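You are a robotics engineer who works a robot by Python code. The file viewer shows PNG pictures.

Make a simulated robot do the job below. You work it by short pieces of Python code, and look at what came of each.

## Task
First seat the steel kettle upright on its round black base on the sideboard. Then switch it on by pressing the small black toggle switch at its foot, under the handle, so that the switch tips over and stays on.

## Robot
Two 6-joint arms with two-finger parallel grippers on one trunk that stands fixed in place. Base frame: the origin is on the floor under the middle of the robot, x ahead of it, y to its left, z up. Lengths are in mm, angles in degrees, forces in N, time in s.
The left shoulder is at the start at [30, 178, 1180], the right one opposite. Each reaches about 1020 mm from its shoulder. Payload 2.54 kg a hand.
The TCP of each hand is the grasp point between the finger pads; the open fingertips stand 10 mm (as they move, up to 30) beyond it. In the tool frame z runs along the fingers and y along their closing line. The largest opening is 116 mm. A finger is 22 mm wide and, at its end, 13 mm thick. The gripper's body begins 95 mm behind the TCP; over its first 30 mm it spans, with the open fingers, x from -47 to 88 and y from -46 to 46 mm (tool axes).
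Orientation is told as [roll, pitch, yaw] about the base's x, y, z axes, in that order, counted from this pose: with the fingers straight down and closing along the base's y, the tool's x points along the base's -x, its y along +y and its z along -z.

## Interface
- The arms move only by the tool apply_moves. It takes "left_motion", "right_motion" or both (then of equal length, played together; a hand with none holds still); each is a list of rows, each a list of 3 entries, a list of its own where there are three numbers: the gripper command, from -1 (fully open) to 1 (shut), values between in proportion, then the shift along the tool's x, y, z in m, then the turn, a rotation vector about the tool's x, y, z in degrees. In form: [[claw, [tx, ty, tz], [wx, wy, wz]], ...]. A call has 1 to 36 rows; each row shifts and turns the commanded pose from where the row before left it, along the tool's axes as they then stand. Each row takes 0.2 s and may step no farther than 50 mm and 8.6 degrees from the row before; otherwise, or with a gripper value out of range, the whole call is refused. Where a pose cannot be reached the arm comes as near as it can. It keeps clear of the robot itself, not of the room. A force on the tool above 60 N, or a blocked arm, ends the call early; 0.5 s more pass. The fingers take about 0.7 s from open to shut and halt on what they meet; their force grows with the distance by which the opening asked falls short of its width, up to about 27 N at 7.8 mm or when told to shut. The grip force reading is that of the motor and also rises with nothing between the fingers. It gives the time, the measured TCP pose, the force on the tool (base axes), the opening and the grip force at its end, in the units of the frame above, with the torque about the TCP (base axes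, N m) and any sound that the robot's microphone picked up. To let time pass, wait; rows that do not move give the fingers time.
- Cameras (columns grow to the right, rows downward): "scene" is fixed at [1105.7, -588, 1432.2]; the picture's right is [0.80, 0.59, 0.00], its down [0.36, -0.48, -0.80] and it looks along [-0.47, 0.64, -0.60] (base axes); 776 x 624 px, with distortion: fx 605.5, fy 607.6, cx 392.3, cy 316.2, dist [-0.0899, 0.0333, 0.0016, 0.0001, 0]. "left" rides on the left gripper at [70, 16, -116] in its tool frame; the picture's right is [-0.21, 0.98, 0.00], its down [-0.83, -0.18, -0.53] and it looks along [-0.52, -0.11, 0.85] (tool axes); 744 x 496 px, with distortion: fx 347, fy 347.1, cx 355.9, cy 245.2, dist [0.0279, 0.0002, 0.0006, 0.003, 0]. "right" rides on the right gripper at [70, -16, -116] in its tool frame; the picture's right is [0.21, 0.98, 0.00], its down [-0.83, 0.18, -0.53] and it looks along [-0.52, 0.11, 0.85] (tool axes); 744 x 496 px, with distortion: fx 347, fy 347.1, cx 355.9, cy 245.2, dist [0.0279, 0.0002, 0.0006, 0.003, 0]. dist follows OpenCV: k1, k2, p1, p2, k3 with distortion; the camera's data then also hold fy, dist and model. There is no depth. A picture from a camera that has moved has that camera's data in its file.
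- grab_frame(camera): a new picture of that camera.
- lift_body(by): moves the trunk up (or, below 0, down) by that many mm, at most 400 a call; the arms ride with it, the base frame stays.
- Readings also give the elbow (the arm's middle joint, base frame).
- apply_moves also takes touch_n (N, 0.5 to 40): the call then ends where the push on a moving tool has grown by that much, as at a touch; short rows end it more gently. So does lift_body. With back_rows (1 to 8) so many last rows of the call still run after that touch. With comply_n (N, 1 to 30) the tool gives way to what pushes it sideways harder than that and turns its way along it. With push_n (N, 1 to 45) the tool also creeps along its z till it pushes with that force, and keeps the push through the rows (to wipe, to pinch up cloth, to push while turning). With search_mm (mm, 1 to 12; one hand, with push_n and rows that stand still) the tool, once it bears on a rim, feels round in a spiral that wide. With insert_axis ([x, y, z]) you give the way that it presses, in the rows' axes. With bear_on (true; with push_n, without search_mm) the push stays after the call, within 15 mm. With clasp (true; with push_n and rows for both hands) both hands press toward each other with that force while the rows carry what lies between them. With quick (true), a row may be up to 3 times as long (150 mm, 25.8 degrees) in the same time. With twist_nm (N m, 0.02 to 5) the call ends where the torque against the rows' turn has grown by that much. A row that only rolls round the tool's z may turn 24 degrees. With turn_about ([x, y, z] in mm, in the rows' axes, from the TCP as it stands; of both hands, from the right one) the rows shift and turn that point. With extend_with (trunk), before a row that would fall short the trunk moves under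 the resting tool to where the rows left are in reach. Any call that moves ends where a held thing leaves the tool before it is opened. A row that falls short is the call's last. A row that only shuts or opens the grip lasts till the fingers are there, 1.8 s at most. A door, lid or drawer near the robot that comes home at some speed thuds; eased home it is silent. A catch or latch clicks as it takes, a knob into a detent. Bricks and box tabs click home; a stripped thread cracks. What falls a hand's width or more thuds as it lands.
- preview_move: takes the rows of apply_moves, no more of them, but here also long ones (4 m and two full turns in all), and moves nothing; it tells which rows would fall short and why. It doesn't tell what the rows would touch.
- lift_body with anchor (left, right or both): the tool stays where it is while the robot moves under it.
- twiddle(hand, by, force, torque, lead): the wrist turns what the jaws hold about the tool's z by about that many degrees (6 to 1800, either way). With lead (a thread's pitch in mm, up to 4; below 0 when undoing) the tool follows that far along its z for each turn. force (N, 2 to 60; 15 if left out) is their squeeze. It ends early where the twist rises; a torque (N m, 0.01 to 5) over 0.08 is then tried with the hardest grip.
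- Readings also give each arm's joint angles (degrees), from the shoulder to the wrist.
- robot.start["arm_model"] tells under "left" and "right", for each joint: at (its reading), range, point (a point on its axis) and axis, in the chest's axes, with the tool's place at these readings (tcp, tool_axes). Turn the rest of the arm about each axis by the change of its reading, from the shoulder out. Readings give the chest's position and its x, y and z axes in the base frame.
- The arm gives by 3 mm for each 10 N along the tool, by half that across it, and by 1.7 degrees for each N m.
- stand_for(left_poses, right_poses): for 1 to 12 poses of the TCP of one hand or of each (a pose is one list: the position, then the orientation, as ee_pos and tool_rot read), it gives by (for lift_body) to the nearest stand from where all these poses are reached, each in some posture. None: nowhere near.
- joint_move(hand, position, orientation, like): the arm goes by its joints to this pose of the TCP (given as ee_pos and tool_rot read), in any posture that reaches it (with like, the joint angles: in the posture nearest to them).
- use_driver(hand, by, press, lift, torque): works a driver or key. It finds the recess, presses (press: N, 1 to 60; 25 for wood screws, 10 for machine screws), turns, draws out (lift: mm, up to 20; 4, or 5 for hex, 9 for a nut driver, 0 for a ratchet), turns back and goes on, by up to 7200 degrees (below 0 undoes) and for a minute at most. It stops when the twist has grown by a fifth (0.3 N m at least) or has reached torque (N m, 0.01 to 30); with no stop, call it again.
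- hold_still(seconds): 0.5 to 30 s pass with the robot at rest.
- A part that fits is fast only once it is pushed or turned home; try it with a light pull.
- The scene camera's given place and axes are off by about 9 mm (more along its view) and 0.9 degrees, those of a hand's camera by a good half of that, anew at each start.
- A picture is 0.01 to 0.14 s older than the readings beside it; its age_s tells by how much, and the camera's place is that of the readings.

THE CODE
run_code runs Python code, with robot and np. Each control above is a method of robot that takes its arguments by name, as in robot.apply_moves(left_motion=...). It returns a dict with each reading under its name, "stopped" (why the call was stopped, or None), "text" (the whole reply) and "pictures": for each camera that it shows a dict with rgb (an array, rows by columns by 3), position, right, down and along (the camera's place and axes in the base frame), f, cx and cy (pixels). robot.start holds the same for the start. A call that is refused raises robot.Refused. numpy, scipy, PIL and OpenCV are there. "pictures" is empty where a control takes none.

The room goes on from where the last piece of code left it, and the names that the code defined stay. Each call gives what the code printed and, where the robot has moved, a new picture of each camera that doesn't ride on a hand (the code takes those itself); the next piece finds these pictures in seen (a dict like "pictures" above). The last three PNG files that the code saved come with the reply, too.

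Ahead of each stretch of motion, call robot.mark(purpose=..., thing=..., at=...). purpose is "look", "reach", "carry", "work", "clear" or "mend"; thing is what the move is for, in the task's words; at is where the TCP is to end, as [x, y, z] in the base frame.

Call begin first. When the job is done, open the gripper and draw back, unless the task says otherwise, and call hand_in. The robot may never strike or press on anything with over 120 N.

Request:
begin()

```text
The code runs in /workdir/runs/start0.
t: 0.0
left_ee_pos: [511.4, 252.9, 1136.7]
left_tool_rot: [0.0, 0.0, 0.0]
left_wrist_force: [0.0, -0.1, 0.1]
left_moment: [-0.03, -0.01, 0.03]
left_gripper_width: 115.9
left_grasp_force: 0.0
left_joint angles: [8.9, 14.3, 0.0, 114.9, 0.0, 89.9, -8.8]
left_elbow: [115.6, 192.8, 1522.6]
right_ee_pos: [441.4, -169.1, 1170.0]
right_tool_rot: [0.0, 0.1, 0.1]
right_wrist_force: [0.2, 0.2, 0.1]
right_moment: [0.03, 0.0, 0.0]
right_gripper_width: 116.1
right_grasp_force: 0.1
right_joint angles: [-1.1, 0.4, 0.0, 110.7, 0.0, 89.9, 1.1]
right_elbow: [32.7, -179.9, 1532.6]
trunk travel left (down, up): [-228.0, 312.0]
chest position: [2.9, 0.7, 1177.6]
chest axes: [[1.0, 0.0002, -0.0023], [-0.0002, 1.0, -0.0002], [0.0023, 0.0002, 1.0]]
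at 0 s; pictures: scene
```

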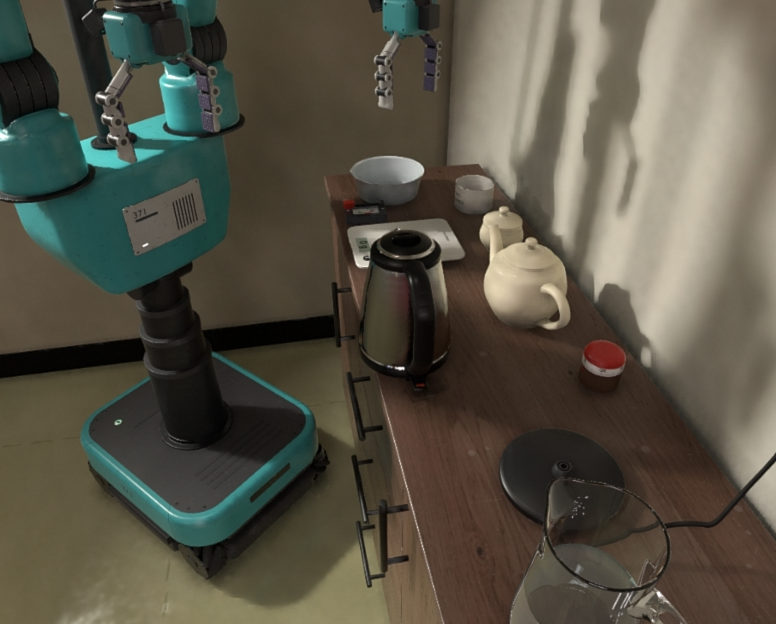

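```python
from PIL import Image
import cv2
print(robot.start.keys())
print(robot.start['arm_model'])
P={}
for c in ['scene','left','right']:
    r=robot.grab_frame(camera=c)
    p=r['pictures'][c]; P[c]=p
    print(c,{k:v for k,v in p.items() if k!='rgb'})
    im=Image.fromarray(p['rgb']); im.resize((im.width*2,im.height*2),Image.LANCZOS).save(f'{c}0.png')
```

```text
dict_keys(['stopped', 'text', 't', 'left_ee_pos', 'left_tool_rot', 'left_wrist_force', 'left_moment', 'left_gripper_width', 'left_grasp_force', 'left_joint angles', 'left_elbow', 'right_ee_pos', 'right_tool_rot', 'right_wrist_force', 'right_moment', 'right_gripper_width', 'right_grasp_force', 'right_joint angles', 'right_elbow', 'trunk travel left (down, up)', 'chest position', 'chest axes', 'pictures', 'arm_model'])
{'left': {'at': [8.86, 14.34, 0.0, 114.95, 0.01, 89.92, -8.84], 'range': [[-129.0, 129.0], [-52.0, 84.0], [0.0, 0.0], [28.0, 167.0], [-164.0, 164.0], [-115.0, 115.0], [-172.0, 172.0]], 'point': [[27.6, 177.9, -162.3], [27.2, 177.9, 1.4], [53.0, 181.9, 104.3], [113.0, 191.3, 344.2], [405.7, 236.8, 207.2], [504.5, 252.2, 207.5], [504.7, 252.3, 142.5]], 'axis': [[-0.0023, -0.0002, 1.0], [0.0, 0.0, 0.0], [0.0, 0.0, 0.0], [0.0, 0.0, 0.0], [-0.9881, -0.1539, -0.0023], [-0.1539, 0.9881, -0.0003], [-0.0038, -0.0003, 1.0]], 'slides': [False, False, False, False, False, False, False], 'tcp': [505.4, 252.3, -37.5], 'tool_axes': [[-1.0, -0.0002, -0.0038], [-0.0002, 1.0, 0.0003], [0.0038, 0.0003, -1.0]]}, 'right': {'at': [-1.15, 0.44, 0.0, 110.75, -0.01, 89.92, 1.13], 'range': [[-129.0, 129.0], [-52.0, 84.0], [0.0, 0.0], [28.0, 167.0], [-164.0, 164.0], [-115.0, 115.0], [-172.0, 172.0]], 'point': [[27.6, -178.4, -162.4], [27.2, -178.4, 1.3], [27.8, -178.4, 107.4], [29.1, -178.4, 354.9], [334.6, -172.3, 240.0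], [434.5, -170.3, 240.2], [434.8, -170.3, 175.2]], 'axis': [[0.0023, 0.0002, -1.0], [0.0, 0.0, 0.0], [0.0, 0.0, 0.0], [0.0, 0.0, 0.0], [0.9998, 0.02, 0.0023], [-0.02, 0.9998, 0.0001], [0.0037, 0.0002, -1.0]], 'slides': [False, False, False, False, False, False, False], 'tcp': [435.5, -170.3, -4.7], 'tool_axes': [[-1.0, -0.0003, -0.0037], [-0.0003, 1.0, 0.0002], [0.0037, 0.0002, -1.0]]}}
scene {'position': array([1105.7, -588. , 1432.2]), 'right': array([0.8043, 0.5943, 0.    ]), 'down': array([ 0.357 , -0.4832, -0.7994]), 'along': array([-0.475 ,  0.6429, -0.6008]), 'f': 605.5, 'cx': 392.3, 'cy': 316.2, 'fy': 607.6, 'dist': array([-0.0899,  0.0333,  0.0016,  0.0001,  0.    ]), 'model': 'radial', 'age_s': 0.097}
left {'position': array([ 440.9,  266.6, 1252.2]), 'right': array([0.2145, 0.9767, 0.0013]), 'down': array([ 0.8263, -0.1822,  0.5331]), 'along': array([ 0.5209, -0.1133, -0.8461]), 'f': 347.0, 'cx': 355.9, 'cy': 245.2, 'fy': 347.1, 'dist': array([0.0279, 0.0002, 0.0006, 0.003 , 0.    ]), 'model': 'radial', 'age_s': 0.043}
right {'position': array([ 370.6, -184.6, 1287. ]), 'right': array([-2.148e-01,  9.766e-01, -9.000e-04]), 'down': array([0.8256, 0.1821, 0.5342]), 'along': array([ 0.5219,  0.1141, -0.8454]), 'f': 347.0, 'cx': 355.9, 'cy': 245.2, 'fy': 347.1, 'dist': array([0.0279, 0.0002, 0.0006, 0.003 , 0.    ]), 'model': 'radial', 'age_s': 0.03}
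at 0 s; pictures: scene0.png, left0.png, right0.png
```

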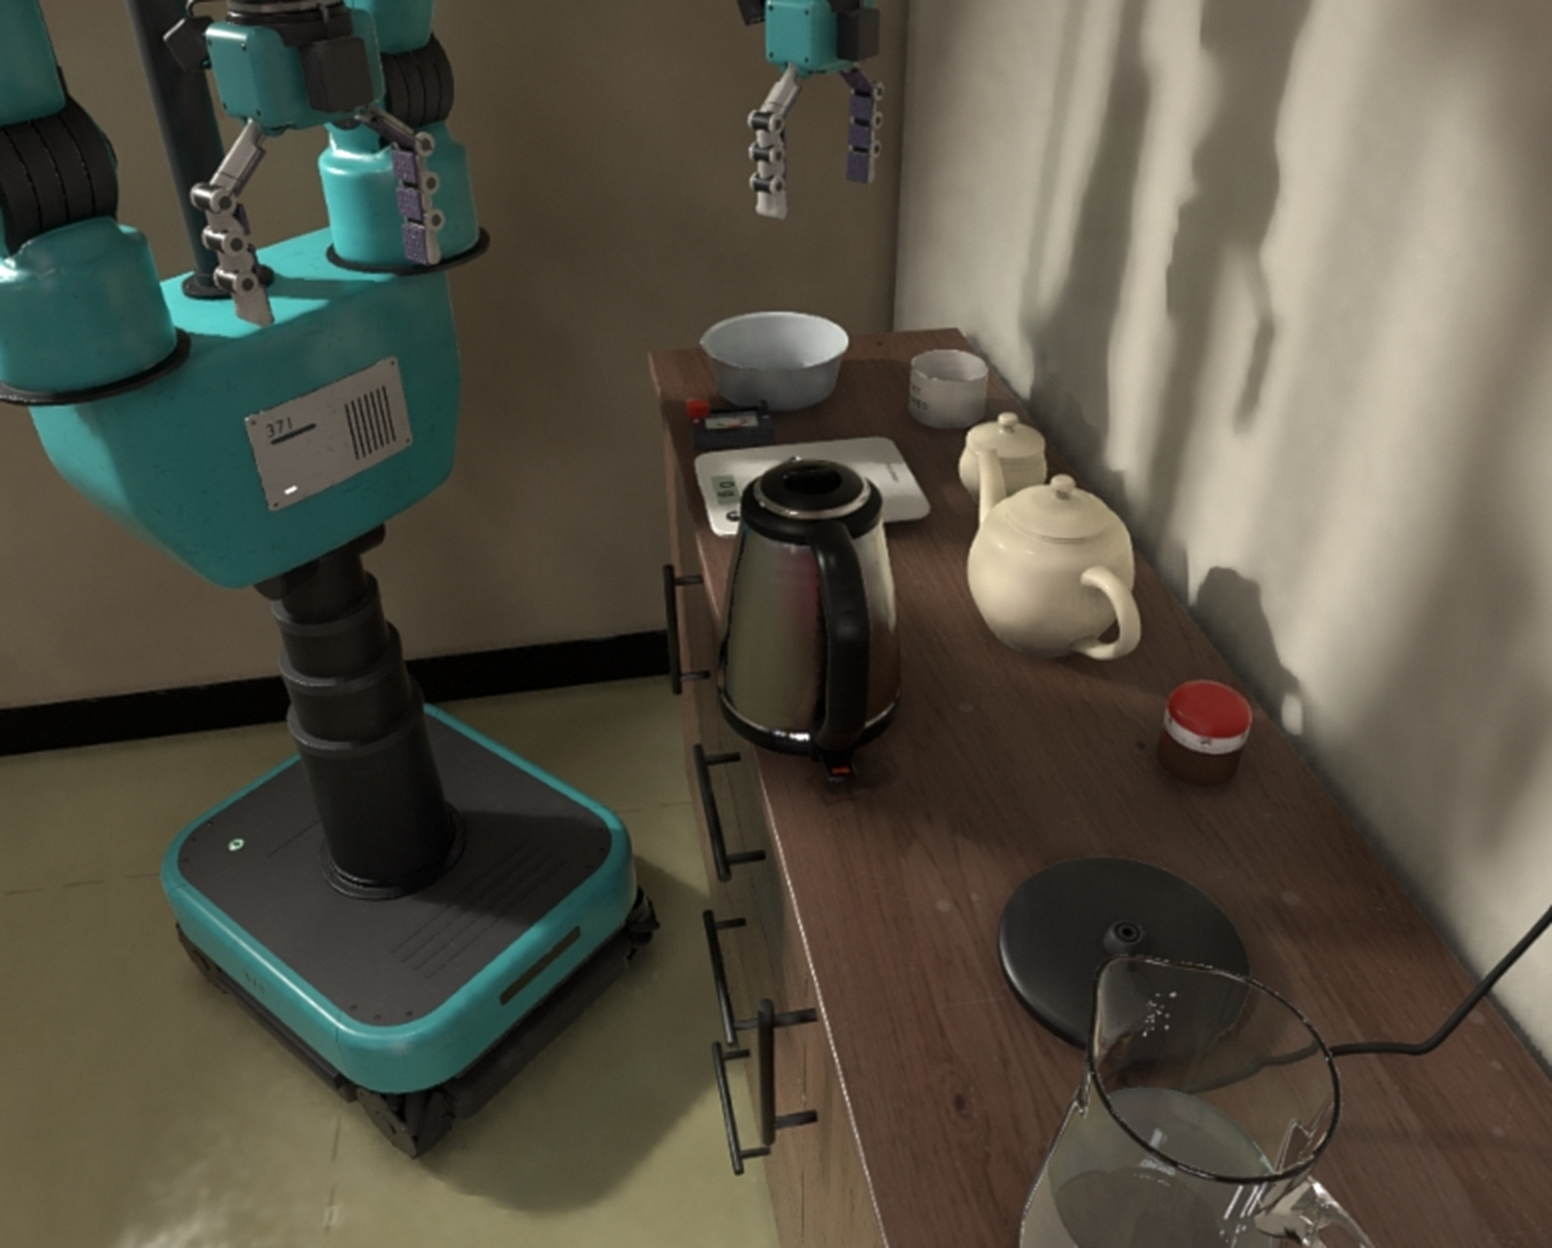

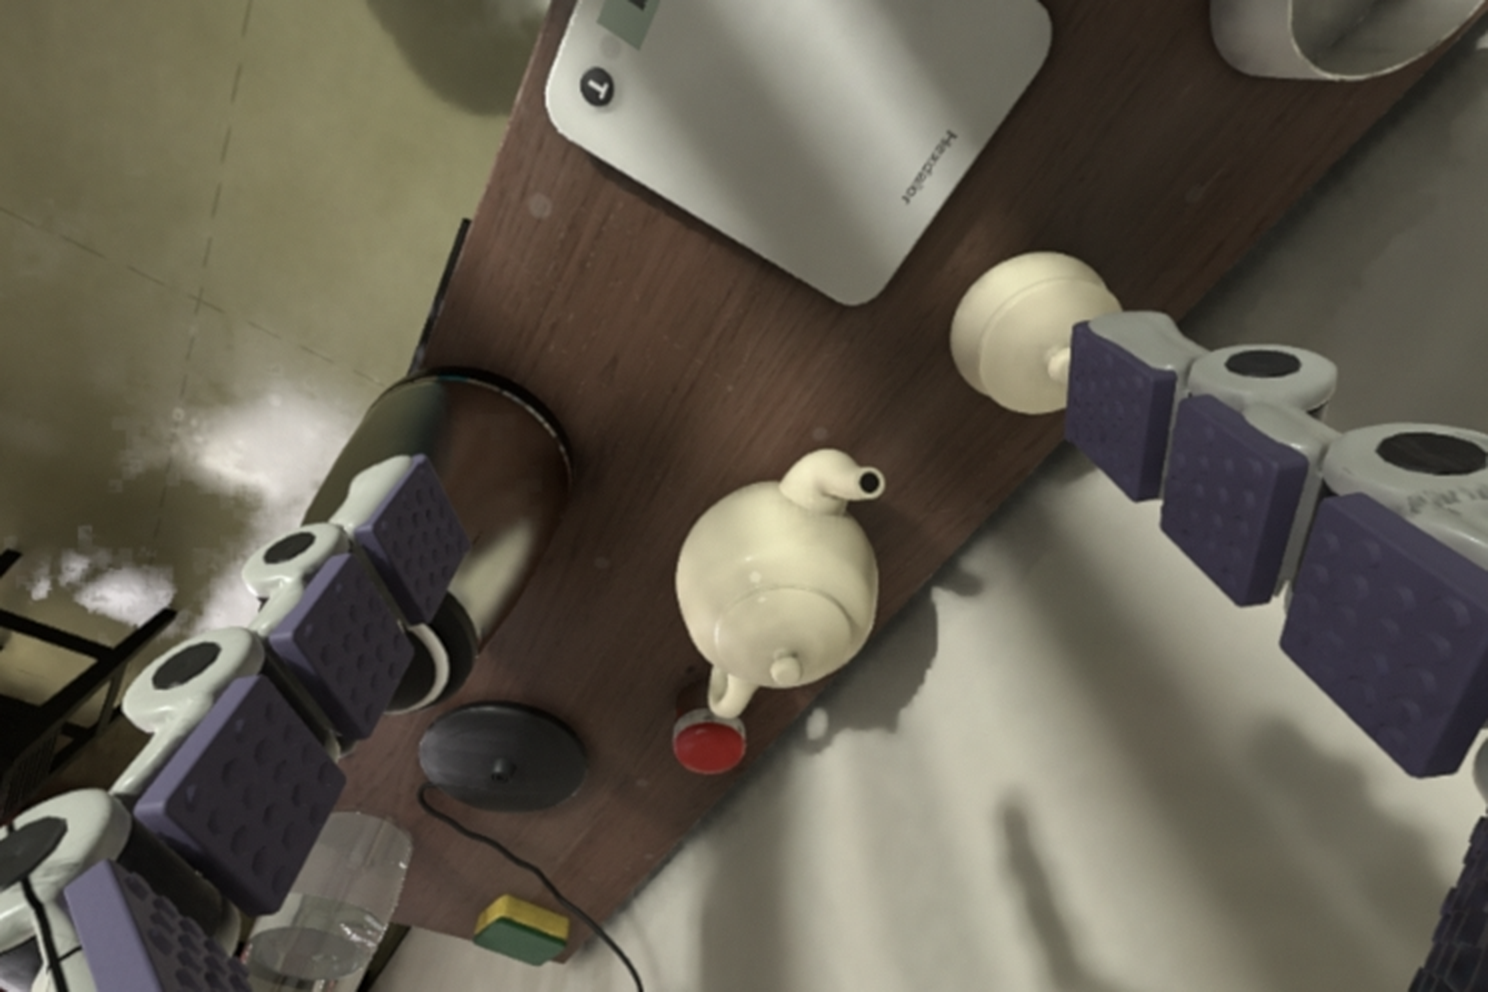

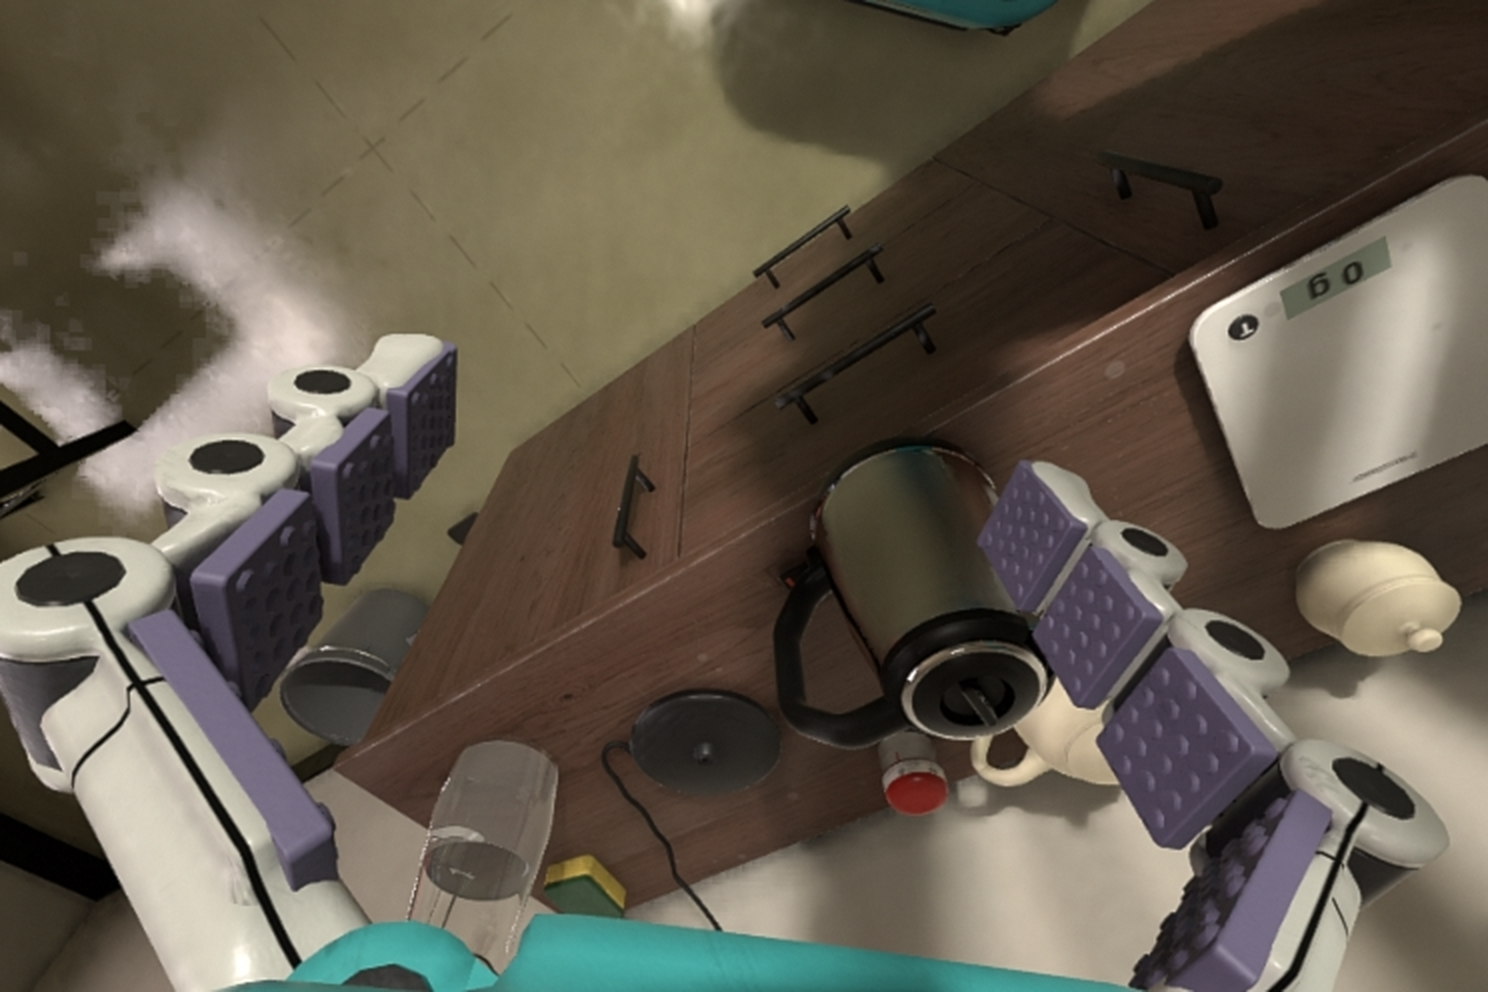

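```python
from scipy.spatial.transform import Rotation as Rot
from scipy.optimize import least_squares
np.set_printoptions(precision=2,suppress=True,linewidth=160)
def KK(p): return np.array([[p['f'],0,p['cx']],[0,p.get('fy',p['f']),p['cy']],[0,0,1.]])
def RR(p): return np.array([p['right'],p['down'],p['along']],float)
def ray(p,uv):
    n=cv2.undistortPoints(np.array([[uv]],float),KK(p),np.array(p['dist'],float))[0,0]
    d=RR(p).T@np.array([n[0],n[1],1]); return np.array(p['position'],float),d/np.linalg.norm(d)
def proj(p,X):
    X=np.atleast_2d(np.array(X,float)); c=(X-p['position'])@RR(p).T
    uv,_=cv2.projectPoints(c,np.zeros(3),np.zeros(3),KK(p),np.array(p['dist'],float)); return uv[:,0]
def onz(p,uv,z):
    o,d=ray(p,uv); return o+d*(z-o[2])/d[2]
def tri(obs):
    A=np.zeros((3,3));b=np.zeros(3)
    for p,uv in obs:
        o,d=ray(p,uv);M=np.eye(3)-np.outer(d,d);A+=M;b+=M@o
    X=np.linalg.solve(A,b)
    return X,[np.round(proj(p,X)[0]-uv,1) for p,uv in obs]
def crop(p,box,s,name,gamma=1.0,grid=True,marks=None):
    x0,y0,x1,y1=box
    a=p['rgb'][y0:y1,x0:x1].astype(float)/255
    a=(a**gamma*255).astype(np.uint8)
    a=cv2.resize(a,None,fx=s,fy=s,interpolation=cv2.INTER_CUBIC)
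    if grid:
        st=20 if s<8 else 10
        for x in range((x0//st+1)*st,x1,st):
            X=int((x-x0+.5)*s); cv2.line(a,(X,0),(X,10),(255,255,0),1); cv2.putText(a,str(x),(X-12,22),0,0.4,(255,255,0),1)
        for y in range((y0//st+1)*st,y1,st):
            Y=int((y-y0+.5)*s); cv2.line(a,(0,Y),(10,Y),(255,255,0),1); cv2.putText(a,str(y),(12,Y+4),0,0.4,(255,255,0),1)
    if marks is not None:
        for u,v in marks:
            cv2.circle(a,(int((u-x0+.5)*s),int((v-y0+.5)*s)),1,(0,255,0),-1)
    Image.fromarray(a).save(name)
S,L,R=P['scene'],P['left'],P['right']
h=lambda u,v:np.array([u/2-.25,v/2-.25])
for n,o in dict(nub=[(S,h(1126,932)),(L,h(502,770)),(R,h(703,752))],jar=[(S,h(1209,708)),(L,h(709,747)),(R,h(916,794))],T=[(L,h(597,87)),(R,h(1242,327))],tp=[(S,h(1061,484)),(L,h(785,668))],sg=[(S,h(1008,418)),(R,h(1428,639))],sw=[(S,h(841,771)),(R,h(789,581))],lid=[(S,h(811,487)),(R,h(974,690))]).items():
    print(n,*tri(o))
crop(S,(330,210,490,410),6,'a.png',0.6)
crop(R,(370,205,550,385),6,'b.png',0.6)
crop(S,(480,410,700,624),5,'c.png',0.7)
```

```text
nub [982.02 -60.81 817.34] [array([-3.5,  1.5]), array([1.6, 0.2]), array([0. , 1.4])]
jar [953.49 152.89 847.68] [array([-0.3, -0.7]), array([0.9, 0.1]), array([-1.1, -0.3])]
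T [448.46 201.99 819.19] [array([0.5, 4.8]), array([ 2.5, -3. ])]
tp [775.35 240.7  936.43] [array([ 0.2, -0.1]), array([-0.2, -0.2])]
sg [633.52 431.21 878.86] [array([ 0.7, -1.4]), array([-2.5, -1.6])]
sw [746.09 -31.87 806.06] [array([-0.3,  0.4]), array([0.3, 0.3])]
lid [662.86  44.11 986.33] [array([ 0.4, -0.5]), array([-0.5, -0.6])]
at 0 s; pictures: a.png, b.png, c.png
```

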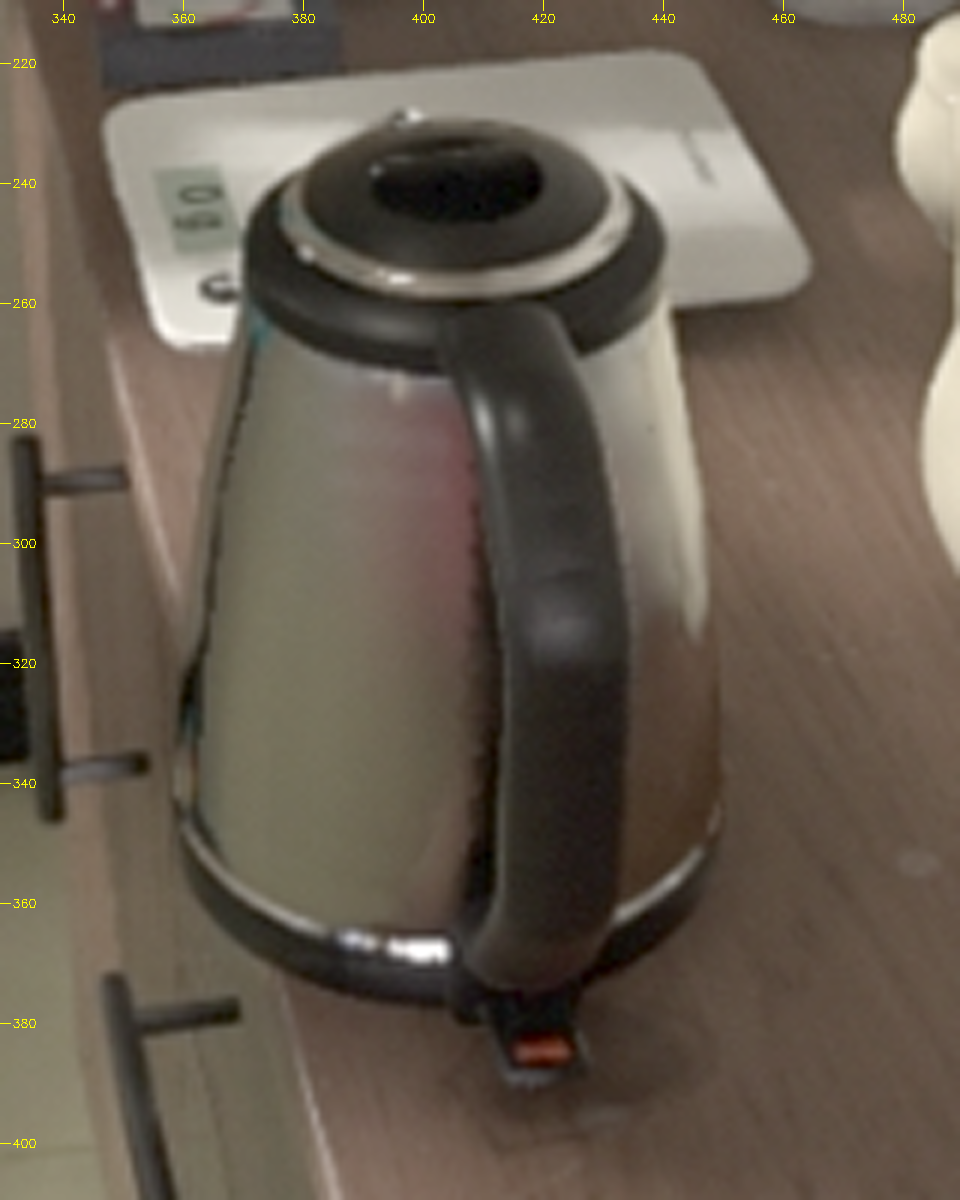

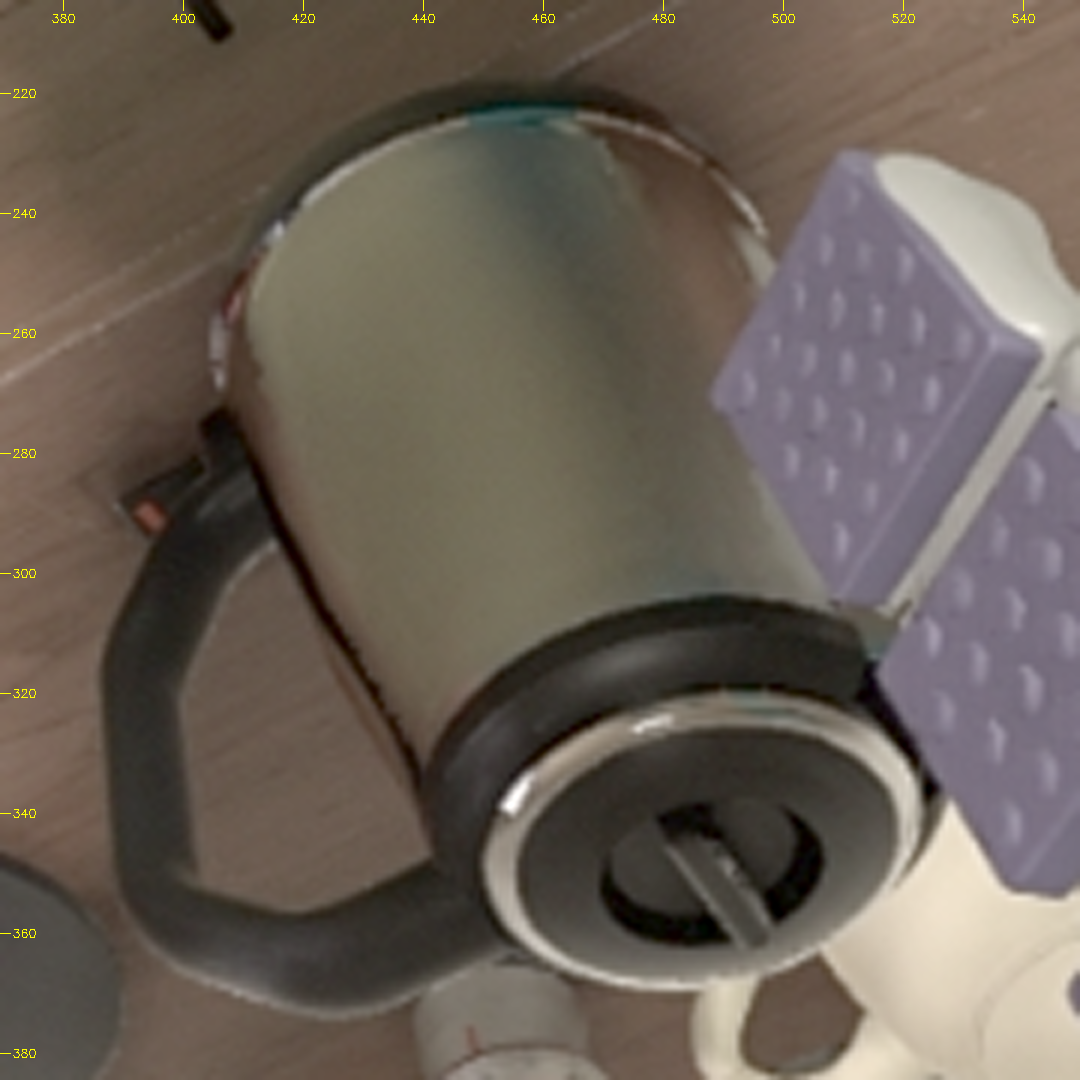

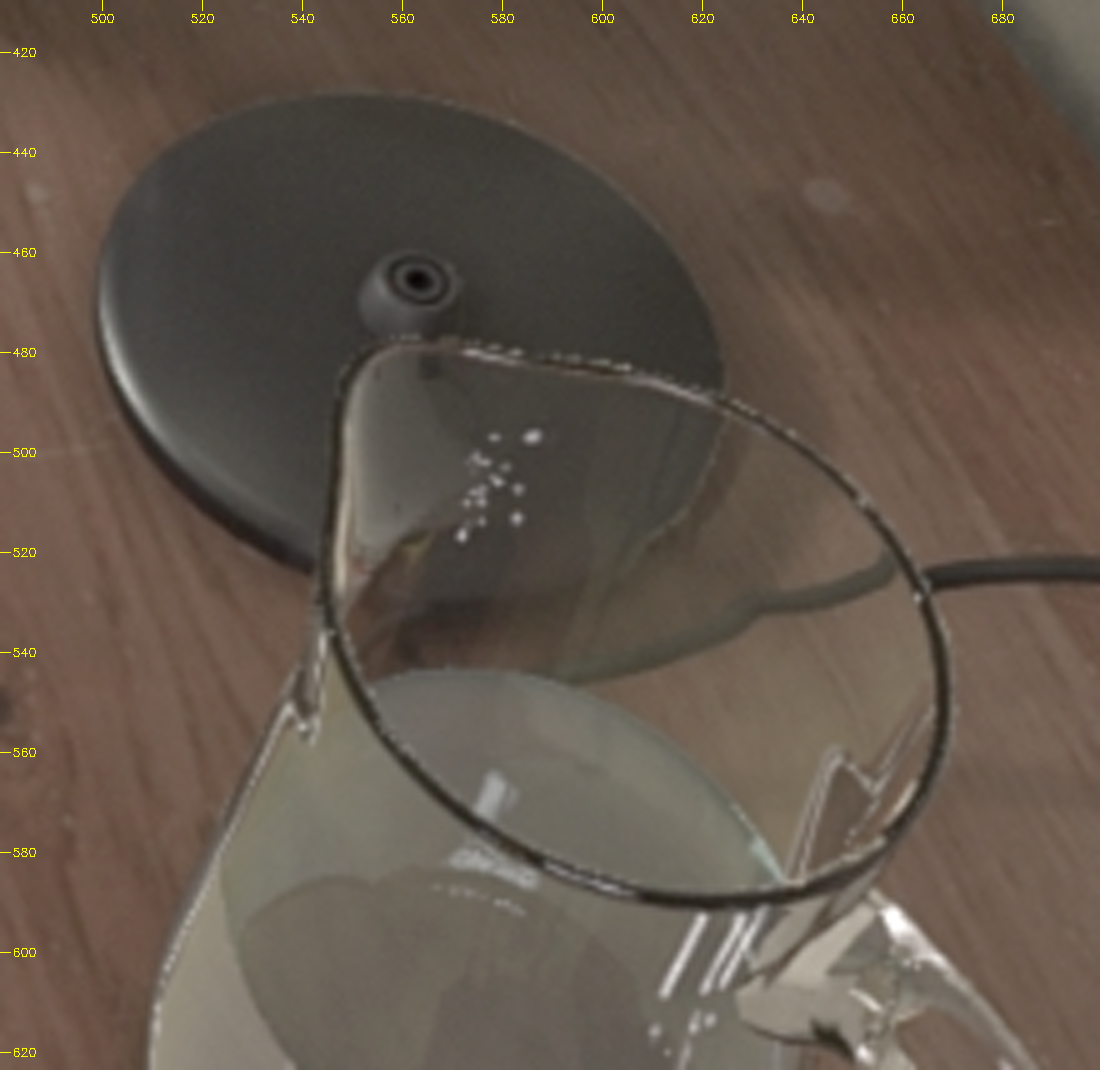

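```python
cS=lambda x,y:np.array([330+x/6-.5,210+y/6-.5])
cR=lambda x,y:np.array([370+x/6-.5,205+y/6-.5])
cB=lambda x,y:np.array([480+x/5-.5,410+y/5-.5])
print('lamp',*tri([(S,cS(543,1050)),(R,cR(150,517))]))
# table spots
for n,o in dict(s1=[(L,h(540,206)),(R,h(1115,369))],s2=[(S,h(943,905)),(R,h(703,657))],s3=[(S,h(1289,897)),(L,h(643,783)),(R,h(793,796))],s4=[(S,h(965,708)),(L,h(601,563))],knot=[(S,h(961,1104)),(R,h(568,696))]).items():
    print(n,*tri(o))
def circfit(obs,x0):
    def f(x):
        return [np.hypot(*(onz(p,uv,x[2])[:2]-x[:2]))-x[3] for p,uv in obs]
    s=least_squares(f,x0); return s.x,np.round(s.fun,1)
ring=[(S,cS(*q)) for q in [(279,210),(300,255),(370,288),(460,298),(550,285),(615,250),(635,205)]]+[(R,cR(*q)) for q in [(483,865),(510,785),(600,715),(740,690),(860,725),(922,820),(880,905),(780,970),(660,990),(540,955)]]
print('ring',*circfit(ring,[663,44,986,45]))
bring=[(S,cS(*q)) for q in [(187,830),(240,895),(350,942),(430,950),(630,910),(695,860)]]+[(R,cR(*q)) for q in [(218,350),(275,235),(350,168),(450,122),(600,118),(700,160),(760,230)]]
print('bring',*circfit(bring,[663,44,810,75]))
base=[(S,cB(*q)) for q in [(98,300),(130,190),(220,115),(350,91),(500,118),(620,190),(700,290),(725,380)]]+[(R,h(*q)) for q in [(629,742),(780,745),(705,796),(655,780),(760,778)]]
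print('base',*circfit(base,[982,-61,810,75]))
crop(R,(190,330,410,496),5,'a.png',0.7)
crop(L,(100,330,330,496),5,'b.png',0.7)
```

```text
lamp [745.69 -31.79 807.46] [array([-0.3,  0.3]), array([0.3, 0.3])]
s1 [499.39 146.97 801.54] [array([0.5, 3.1]), array([ 1.4, -2.2])]
s2 [868.42 -85.35 791.71] [array([ 0.2, -0.2]), array([-0.1, -0.1])]
s3 [1059.38   58.34  795.71] [array([-0.4, -0.9]), array([ 0.9, -0.3]), array([-1.1,  0.1])]
s4 [776.25  99.91 792.16] [array([-1.5,  0.5]), array([1.2, 1. ])]
knot [ 954.06 -209.67  791.57] [array([-0.2,  0.2]), array([0.2, 0.1])]
ring [664.41  43.09 987.19  44.4 ] [-0.3  1.9  1.9  0.9  0.1 -0.9 -1.7 -1.7 -0.8  0.3 -0.7 -1.3  0.6  0.9  1.6  0.7 -1.4]
bring [664.11  43.06 811.03  75.58] [-0.1  1.5  1.1 -0.4 -0.5 -0.3  0.6 -1.5 -1.1  0.  -0.1  0.2  0.5]
base [986.19 -58.38 805.32  79.92] [ 0.4 -0.2  0.2 -0.5  0.1 -0.3 -0.2  0.   0.6  0.4  2.9 -2.4 -1. ]
at 0 s; pictures: a.png, b.png
```

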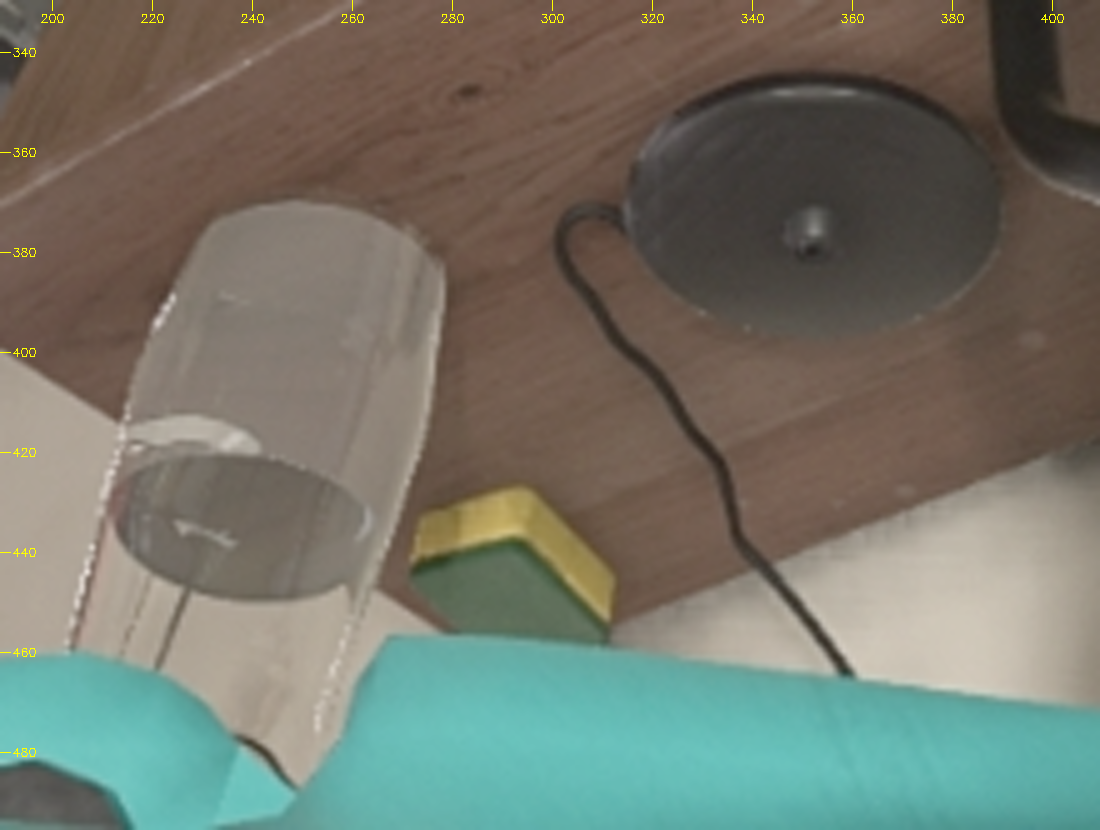

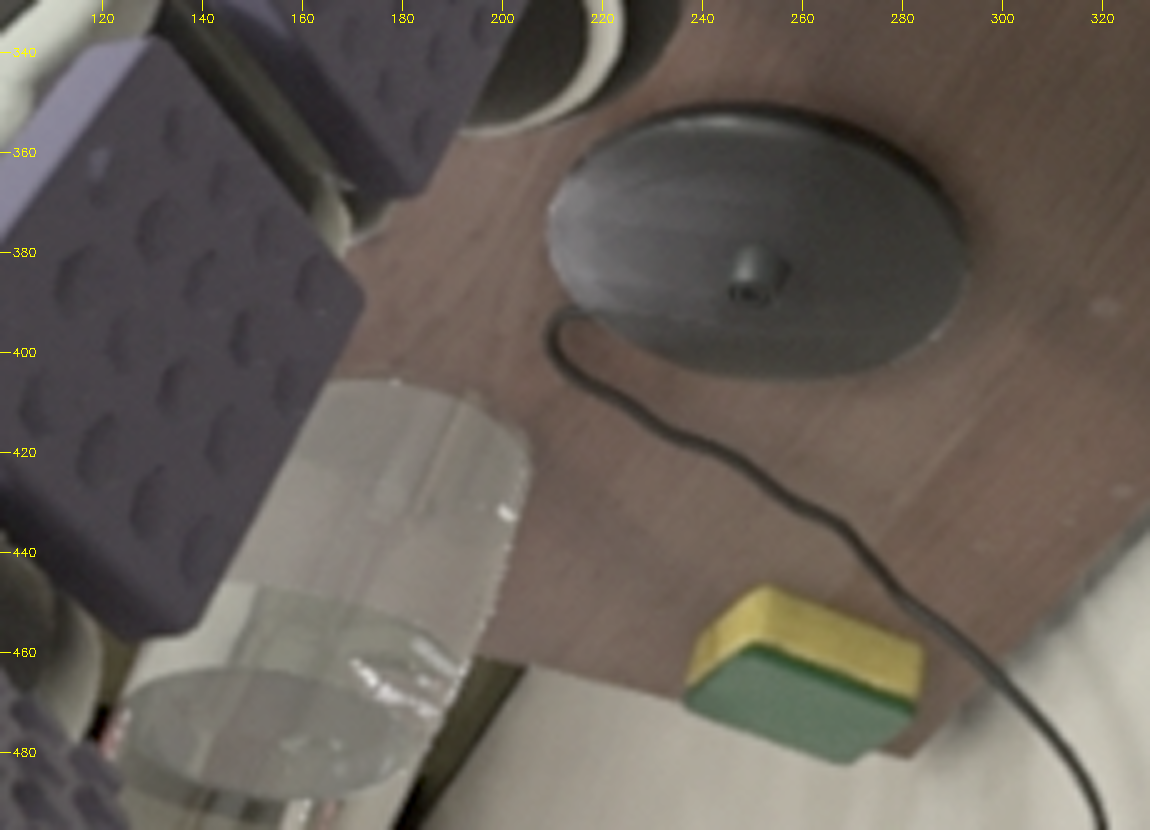

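```python
K0=np.array([664.2,43.0,0]); a0=np.radians(-42.6)
u0=np.array([np.cos(a0),np.sin(a0),0]); Z=np.array([0,0,1.]); v0=np.cross(Z,u0)
def rect(p,O,e1,e2,r1,r2,s,name,gamma=.6,st=20):
    A,B=np.meshgrid(np.arange(r1[0],r1[1],1/s),np.arange(r2[1],r2[0],-1/s))
    X=O+A[...,None]*e1+B[...,None]*e2
    c=(X.reshape(-1,3)-p['position'])@RR(p).T
    x=c[:,0]/c[:,2];y=c[:,1]/c[:,2];k1,k2,p1,p2,_=p['dist'];q=x*x+y*y
    xd=x*(1+k1*q+k2*q*q)+2*p1*x*y+p2*(q+2*x*x);yd=y*(1+k1*q+k2*q*q)+p1*(q+2*y*y)+2*p2*x*y
    U=(xd*p['f']+p['cx']).reshape(A.shape).astype('f4');V=(yd*p['fy']+p['cy']).reshape(A.shape).astype('f4')
    a=cv2.remap(p['rgb'],U,V,cv2.INTER_CUBIC); a=((a/255)**gamma*255).astype('u1'); b=a.copy()
    for x in range(-(-r1[0]//st)*st,r1[1],st):
        X=int((x-r1[0])*s);cv2.line(b,(X,0),(X,9999),(255,255,0),1)
    for y in range(-(-r2[0]//st)*st,r2[1],st):
        Y=int((r2[1]-y)*s);cv2.line(b,(0,Y),(9999,Y),(255,255,0),1)
    a=cv2.addWeighted(a,.75,b,.25,0)
    for x in range(-(-r1[0]//st)*st,r1[1],st): cv2.putText(a,str(x),(int((x-r1[0])*s)+2,12),0,.4,(255,255,0))
    for y in range(-(-r2[0]//st)*st,r2[1],st): cv2.putText(a,str(y),(2,int((r2[1]-y)*s)-2),0,.4,(255,255,0))
    Image.fromarray(a).save(name)
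rect(R,K0,u0,Z,(-20,180),(780,1020),4,'a.png')
rect(S,np.array([0,0,792.]),np.array([1,0,0.]),np.array([0,1,0.]),(400,1300),(-450,450),1.1,'b.png',.8,50)
rect(R,np.array([0,0,792.]),np.array([1,0,0.]),np.array([0,1,0.]),(400,1300),(-450,450),1.1,'c.png',.8,50)
print('water',tri([(R,(190+243/5,330+527/5)),(L,(100+265/5,330+735/5)),(S,(585,596))]))
for z in (1000,1030,1060): print([onz(S,cB(*q),z) for q in [(370,350),(325,600),(945,690),(700,903)]])
R0=np.diag([-1.,1,-1])
def toM(rpy): return Rot.from_euler('xyz',rpy,degrees=True).as_matrix()@R0
def toE(M): return Rot.from_matrix(M@R0.T).as_euler('xyz',degrees=True)
def tool(psi,pitch,camup=False):
    # tool z at heading psi, pitched down by pitch
    M=Rot.from_euler('z',psi,degrees=True).as_matrix()@Rot.from_euler('y',-(90-pitch),degrees=True).as_matrix()@R0
    return M@np.diag([-1,-1,1.]) if camup else M
B0=np.array([985,-59,0.])
def ud(a): return np.array([np.cos(np.radians(a)),np.sin(np.radians(a)),0])
import inspect
r=robot.stand_for(right_poses=[list(K0+u0*125+Z*915)+list(toE(tool(47.4,40,True)))]); print(r)
```

```text
water (array([1078.22, -266.36,  913.36]), [array([-2.3,  1.7]), array([ 3.7, -1. ]), array([-4.7, -1.1])])
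[array([1020.41, -233.09, 1000.  ]), array([1036.04, -284.14, 1000.  ]), array([1125.47, -241.2 , 1000.  ]), array([1105.77, -299.22, 1000.  ])]
[array([1026.33, -257.72, 1030.  ]), array([1040.88, -305.23, 1030.  ]), array([1124.1 , -265.27, 1030.  ]), array([1105.77, -319.27, 1030.  ])]
[array([1032.25, -282.36, 1060.  ]), array([1045.71, -326.32, 1060.  ]), array([1122.73, -289.35, 1060.  ]), array([1105.76, -339.31, 1060.  ])]
{'stopped': None, 'text': 'by: 0.0', 'by': 0.0, 'pictures': {}}
at 0 s; pictures: scene, a.png, b.png, c.png
```

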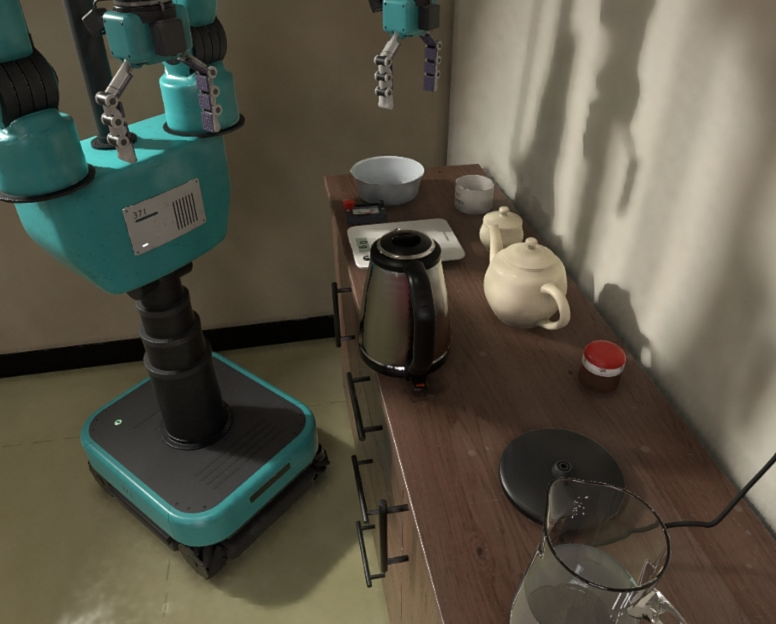

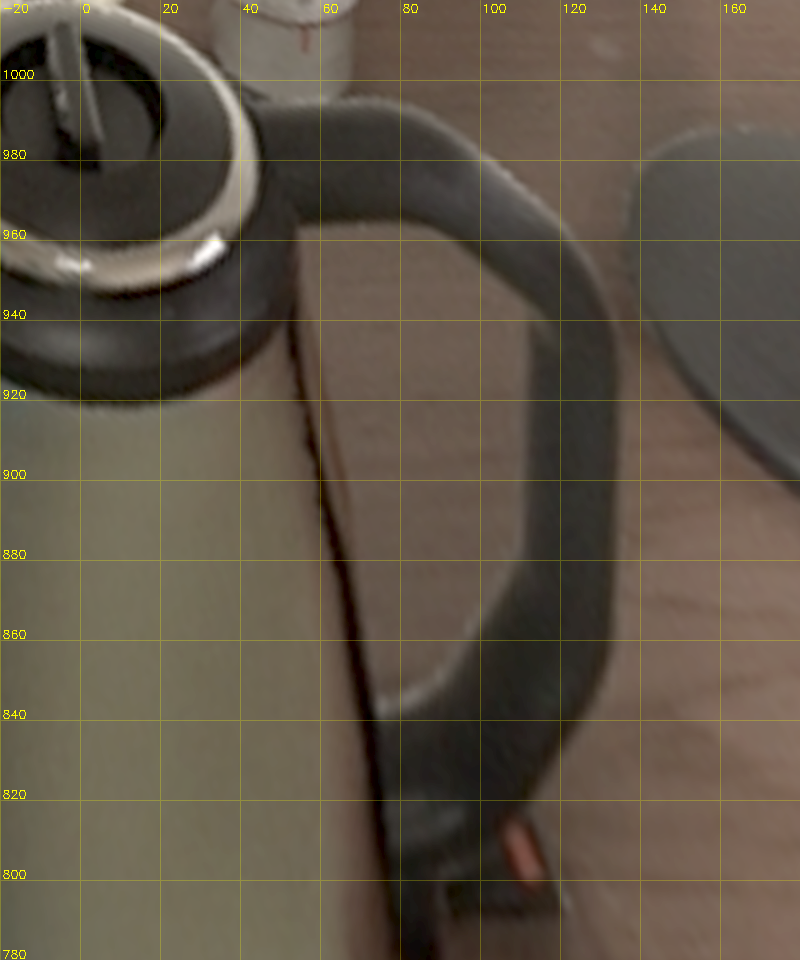

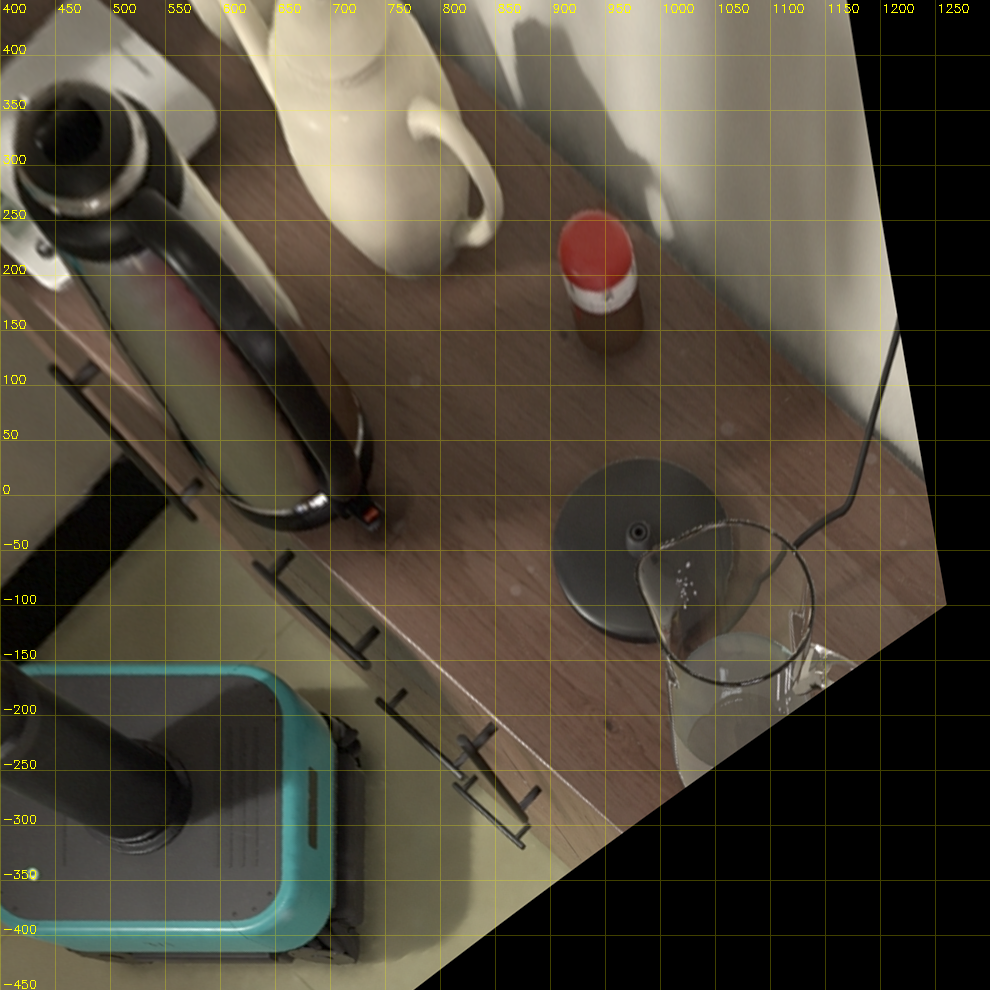

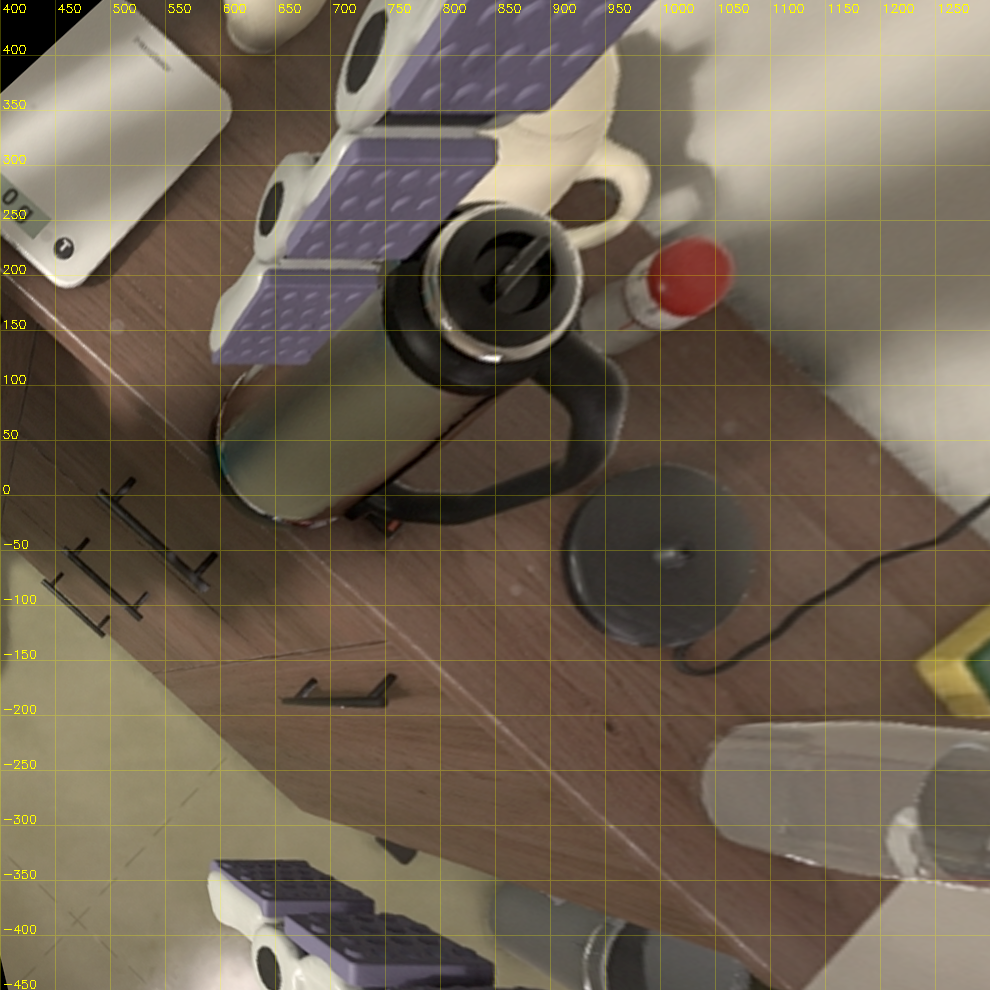

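```python
from scipy.spatial.transform import Slerp
from scipy.interpolate import PchipInterpolator
st=dict(robot.start)
def pose(r=None):
    r=r or st; return np.array(r['right_ee_pos'],float),toM(r['right_tool_rot'])
claw=lambda w:float(np.clip(1-2*w/116,-1,1))
def rows_from(poses,grips,start=None):
    p,M=start or pose(); out=[]
    for (q,N),g in zip(poses,grips):
        out.append([float(g),[float(x) for x in M.T@(q-p)/1000],[float(x) for x in Rot.from_matrix(M.T@N).as_rotvec(degrees=True)]]); p,M=q,N
    return out
def ease(n): 
    t=np.arange(1,n+1)/n; return t*t*(3-2*t)
def line(q,N,n,start=None,lin=False):
    p,M=start or pose(); sl=Slerp([0,1],Rot.from_matrix([M,N]))
    return [(p+(q-p)*s,sl(min(s,1)).as_matrix()) for s in (np.arange(1,n+1)/n if lin else ease(n))]
def show(r):
    print('\n'.join(l for l in r['text'].split('\n') if not l.startswith('left_') and not l.startswith('chest axes')))
def go(rows,**k):
    global st
    r=robot.apply_moves(right_motion=rows,**k); st=r; show(r); return r
def snap(c,name=None,s=2,g=.75):
    p=robot.grab_frame(camera=c)['pictures'][c]
    if name: crop(p,(0,0,p['rgb'].shape[1],p['rgb'].shape[0]),s,name,g,False)
    return p
Mg=tool(47.4,45); G=K0+u0*122+Z*907; pre=G-95*Mg[:,2]
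pl=line(pre,Mg,14)
print(robot.preview_move(right_motion=rows_from(pl,[0]*14))['text'])
for al in (-110,-120,-130,-140):
    Mp=tool(al+90,45); Q=B0+ud(al)*122+Z*922
    print(al,robot.preview_move(right_motion=rows_from([(pre,Mg),(G,Mg),(G+60*Z,Mg),(Q+45*Z,Mp),(Q,Mp)],[0]*5))['text'])
```

```text
every row is in reach
-110 every row is in reach
-120 every row is in reach
-130 every row is in reach
-140 right hand would fall short: row 5 (row 5: joint 2 at its end (1 is at the shoulder); short by 33.0 mm and 0.0 degrees; the last pose is in reach with the trunk moved by -50.0 mm; with extend_with the robot looks for a place from which the rows are in reach)
at 0 s; pictures: scene
```

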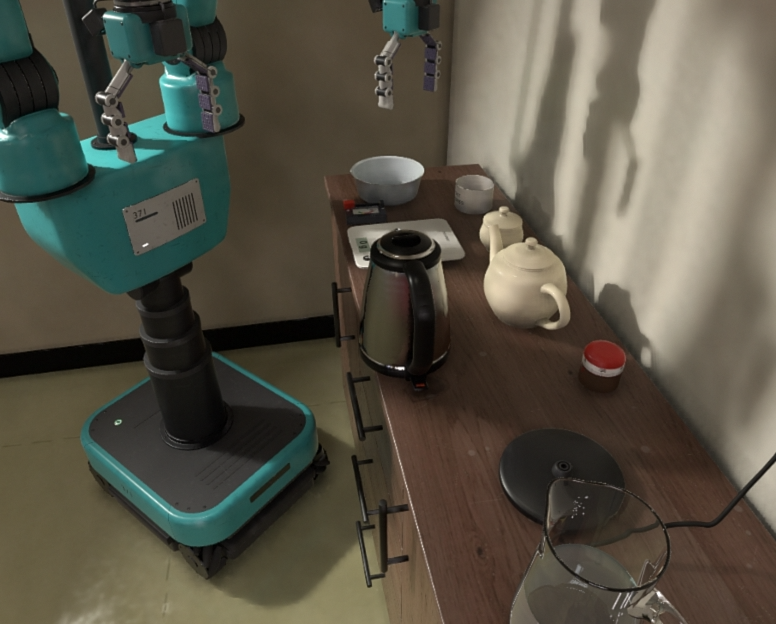

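```python
robot.mark(purpose='reach',thing='steel kettle',at=[float(x) for x in pre])
st=robot.lift_body(by=-70); show(st)
pl=line(pre,Mg,13)
rows=rows_from(pl,[claw(116-(116-50)*min(1,(i+1)/9)) for i in range(13)])
print(max(np.linalg.norm(r[1]) for r in rows),max(np.linalg.norm(r[2]) for r in rows))
t=robot.preview_move(right_motion=rows)['text'];print(t)
if t.startswith('every'): go(rows)
R1=snap('right','a.png'); st1=st
S1=snap('scene'); crop(S1,(200,150,520,450),4,'b.png',.7)
```

```text
t: 1.6
right_ee_pos: [440.2, -168.2, 1100.1]
right_tool_rot: [0.0, 0.1, 0.1]
right_wrist_force: [-0.5, -0.6, 0.4]
right_moment: [0.0, 0.04, -0.01]
right_gripper_width: 116.1
right_grasp_force: 0.1
right_joint angles: [-1.2, 0.5, 0.0, 110.7, 0.0, 90.0, 1.2]
right_elbow: [32.9, -177.2, 1463.9]
trunk travel left (down, up): [-158.0, 382.0]
chest position: [3.1, 0.5, 1108.6]
0.035330696287320475 7.421403786804314
every row is in reach
t: 5.4
right_ee_pos: [708.2, -91.1, 976.8]
right_tool_rot: [0.0, -44.8, 47.2]
right_wrist_force: [-0.6, -0.1, -0.5]
right_moment: [0.02, 0.0, -0.02]
right_gripper_width: 49.7
right_grasp_force: 0.1
right_joint angles: [4.0, 39.6, 0.0, 134.5, 37.9, 63.6, -60.5]
right_elbow: [254.6, -192.6, 1383.0]
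right joints allow a turn about the tool's z of: [230.0, -110.0]
trunk travel left (down, up): [-158.0, 382.0]
chest position: [3.2, 0.5, 1107.8]
at 5 s; pictures: scene, a.png, b.png
```

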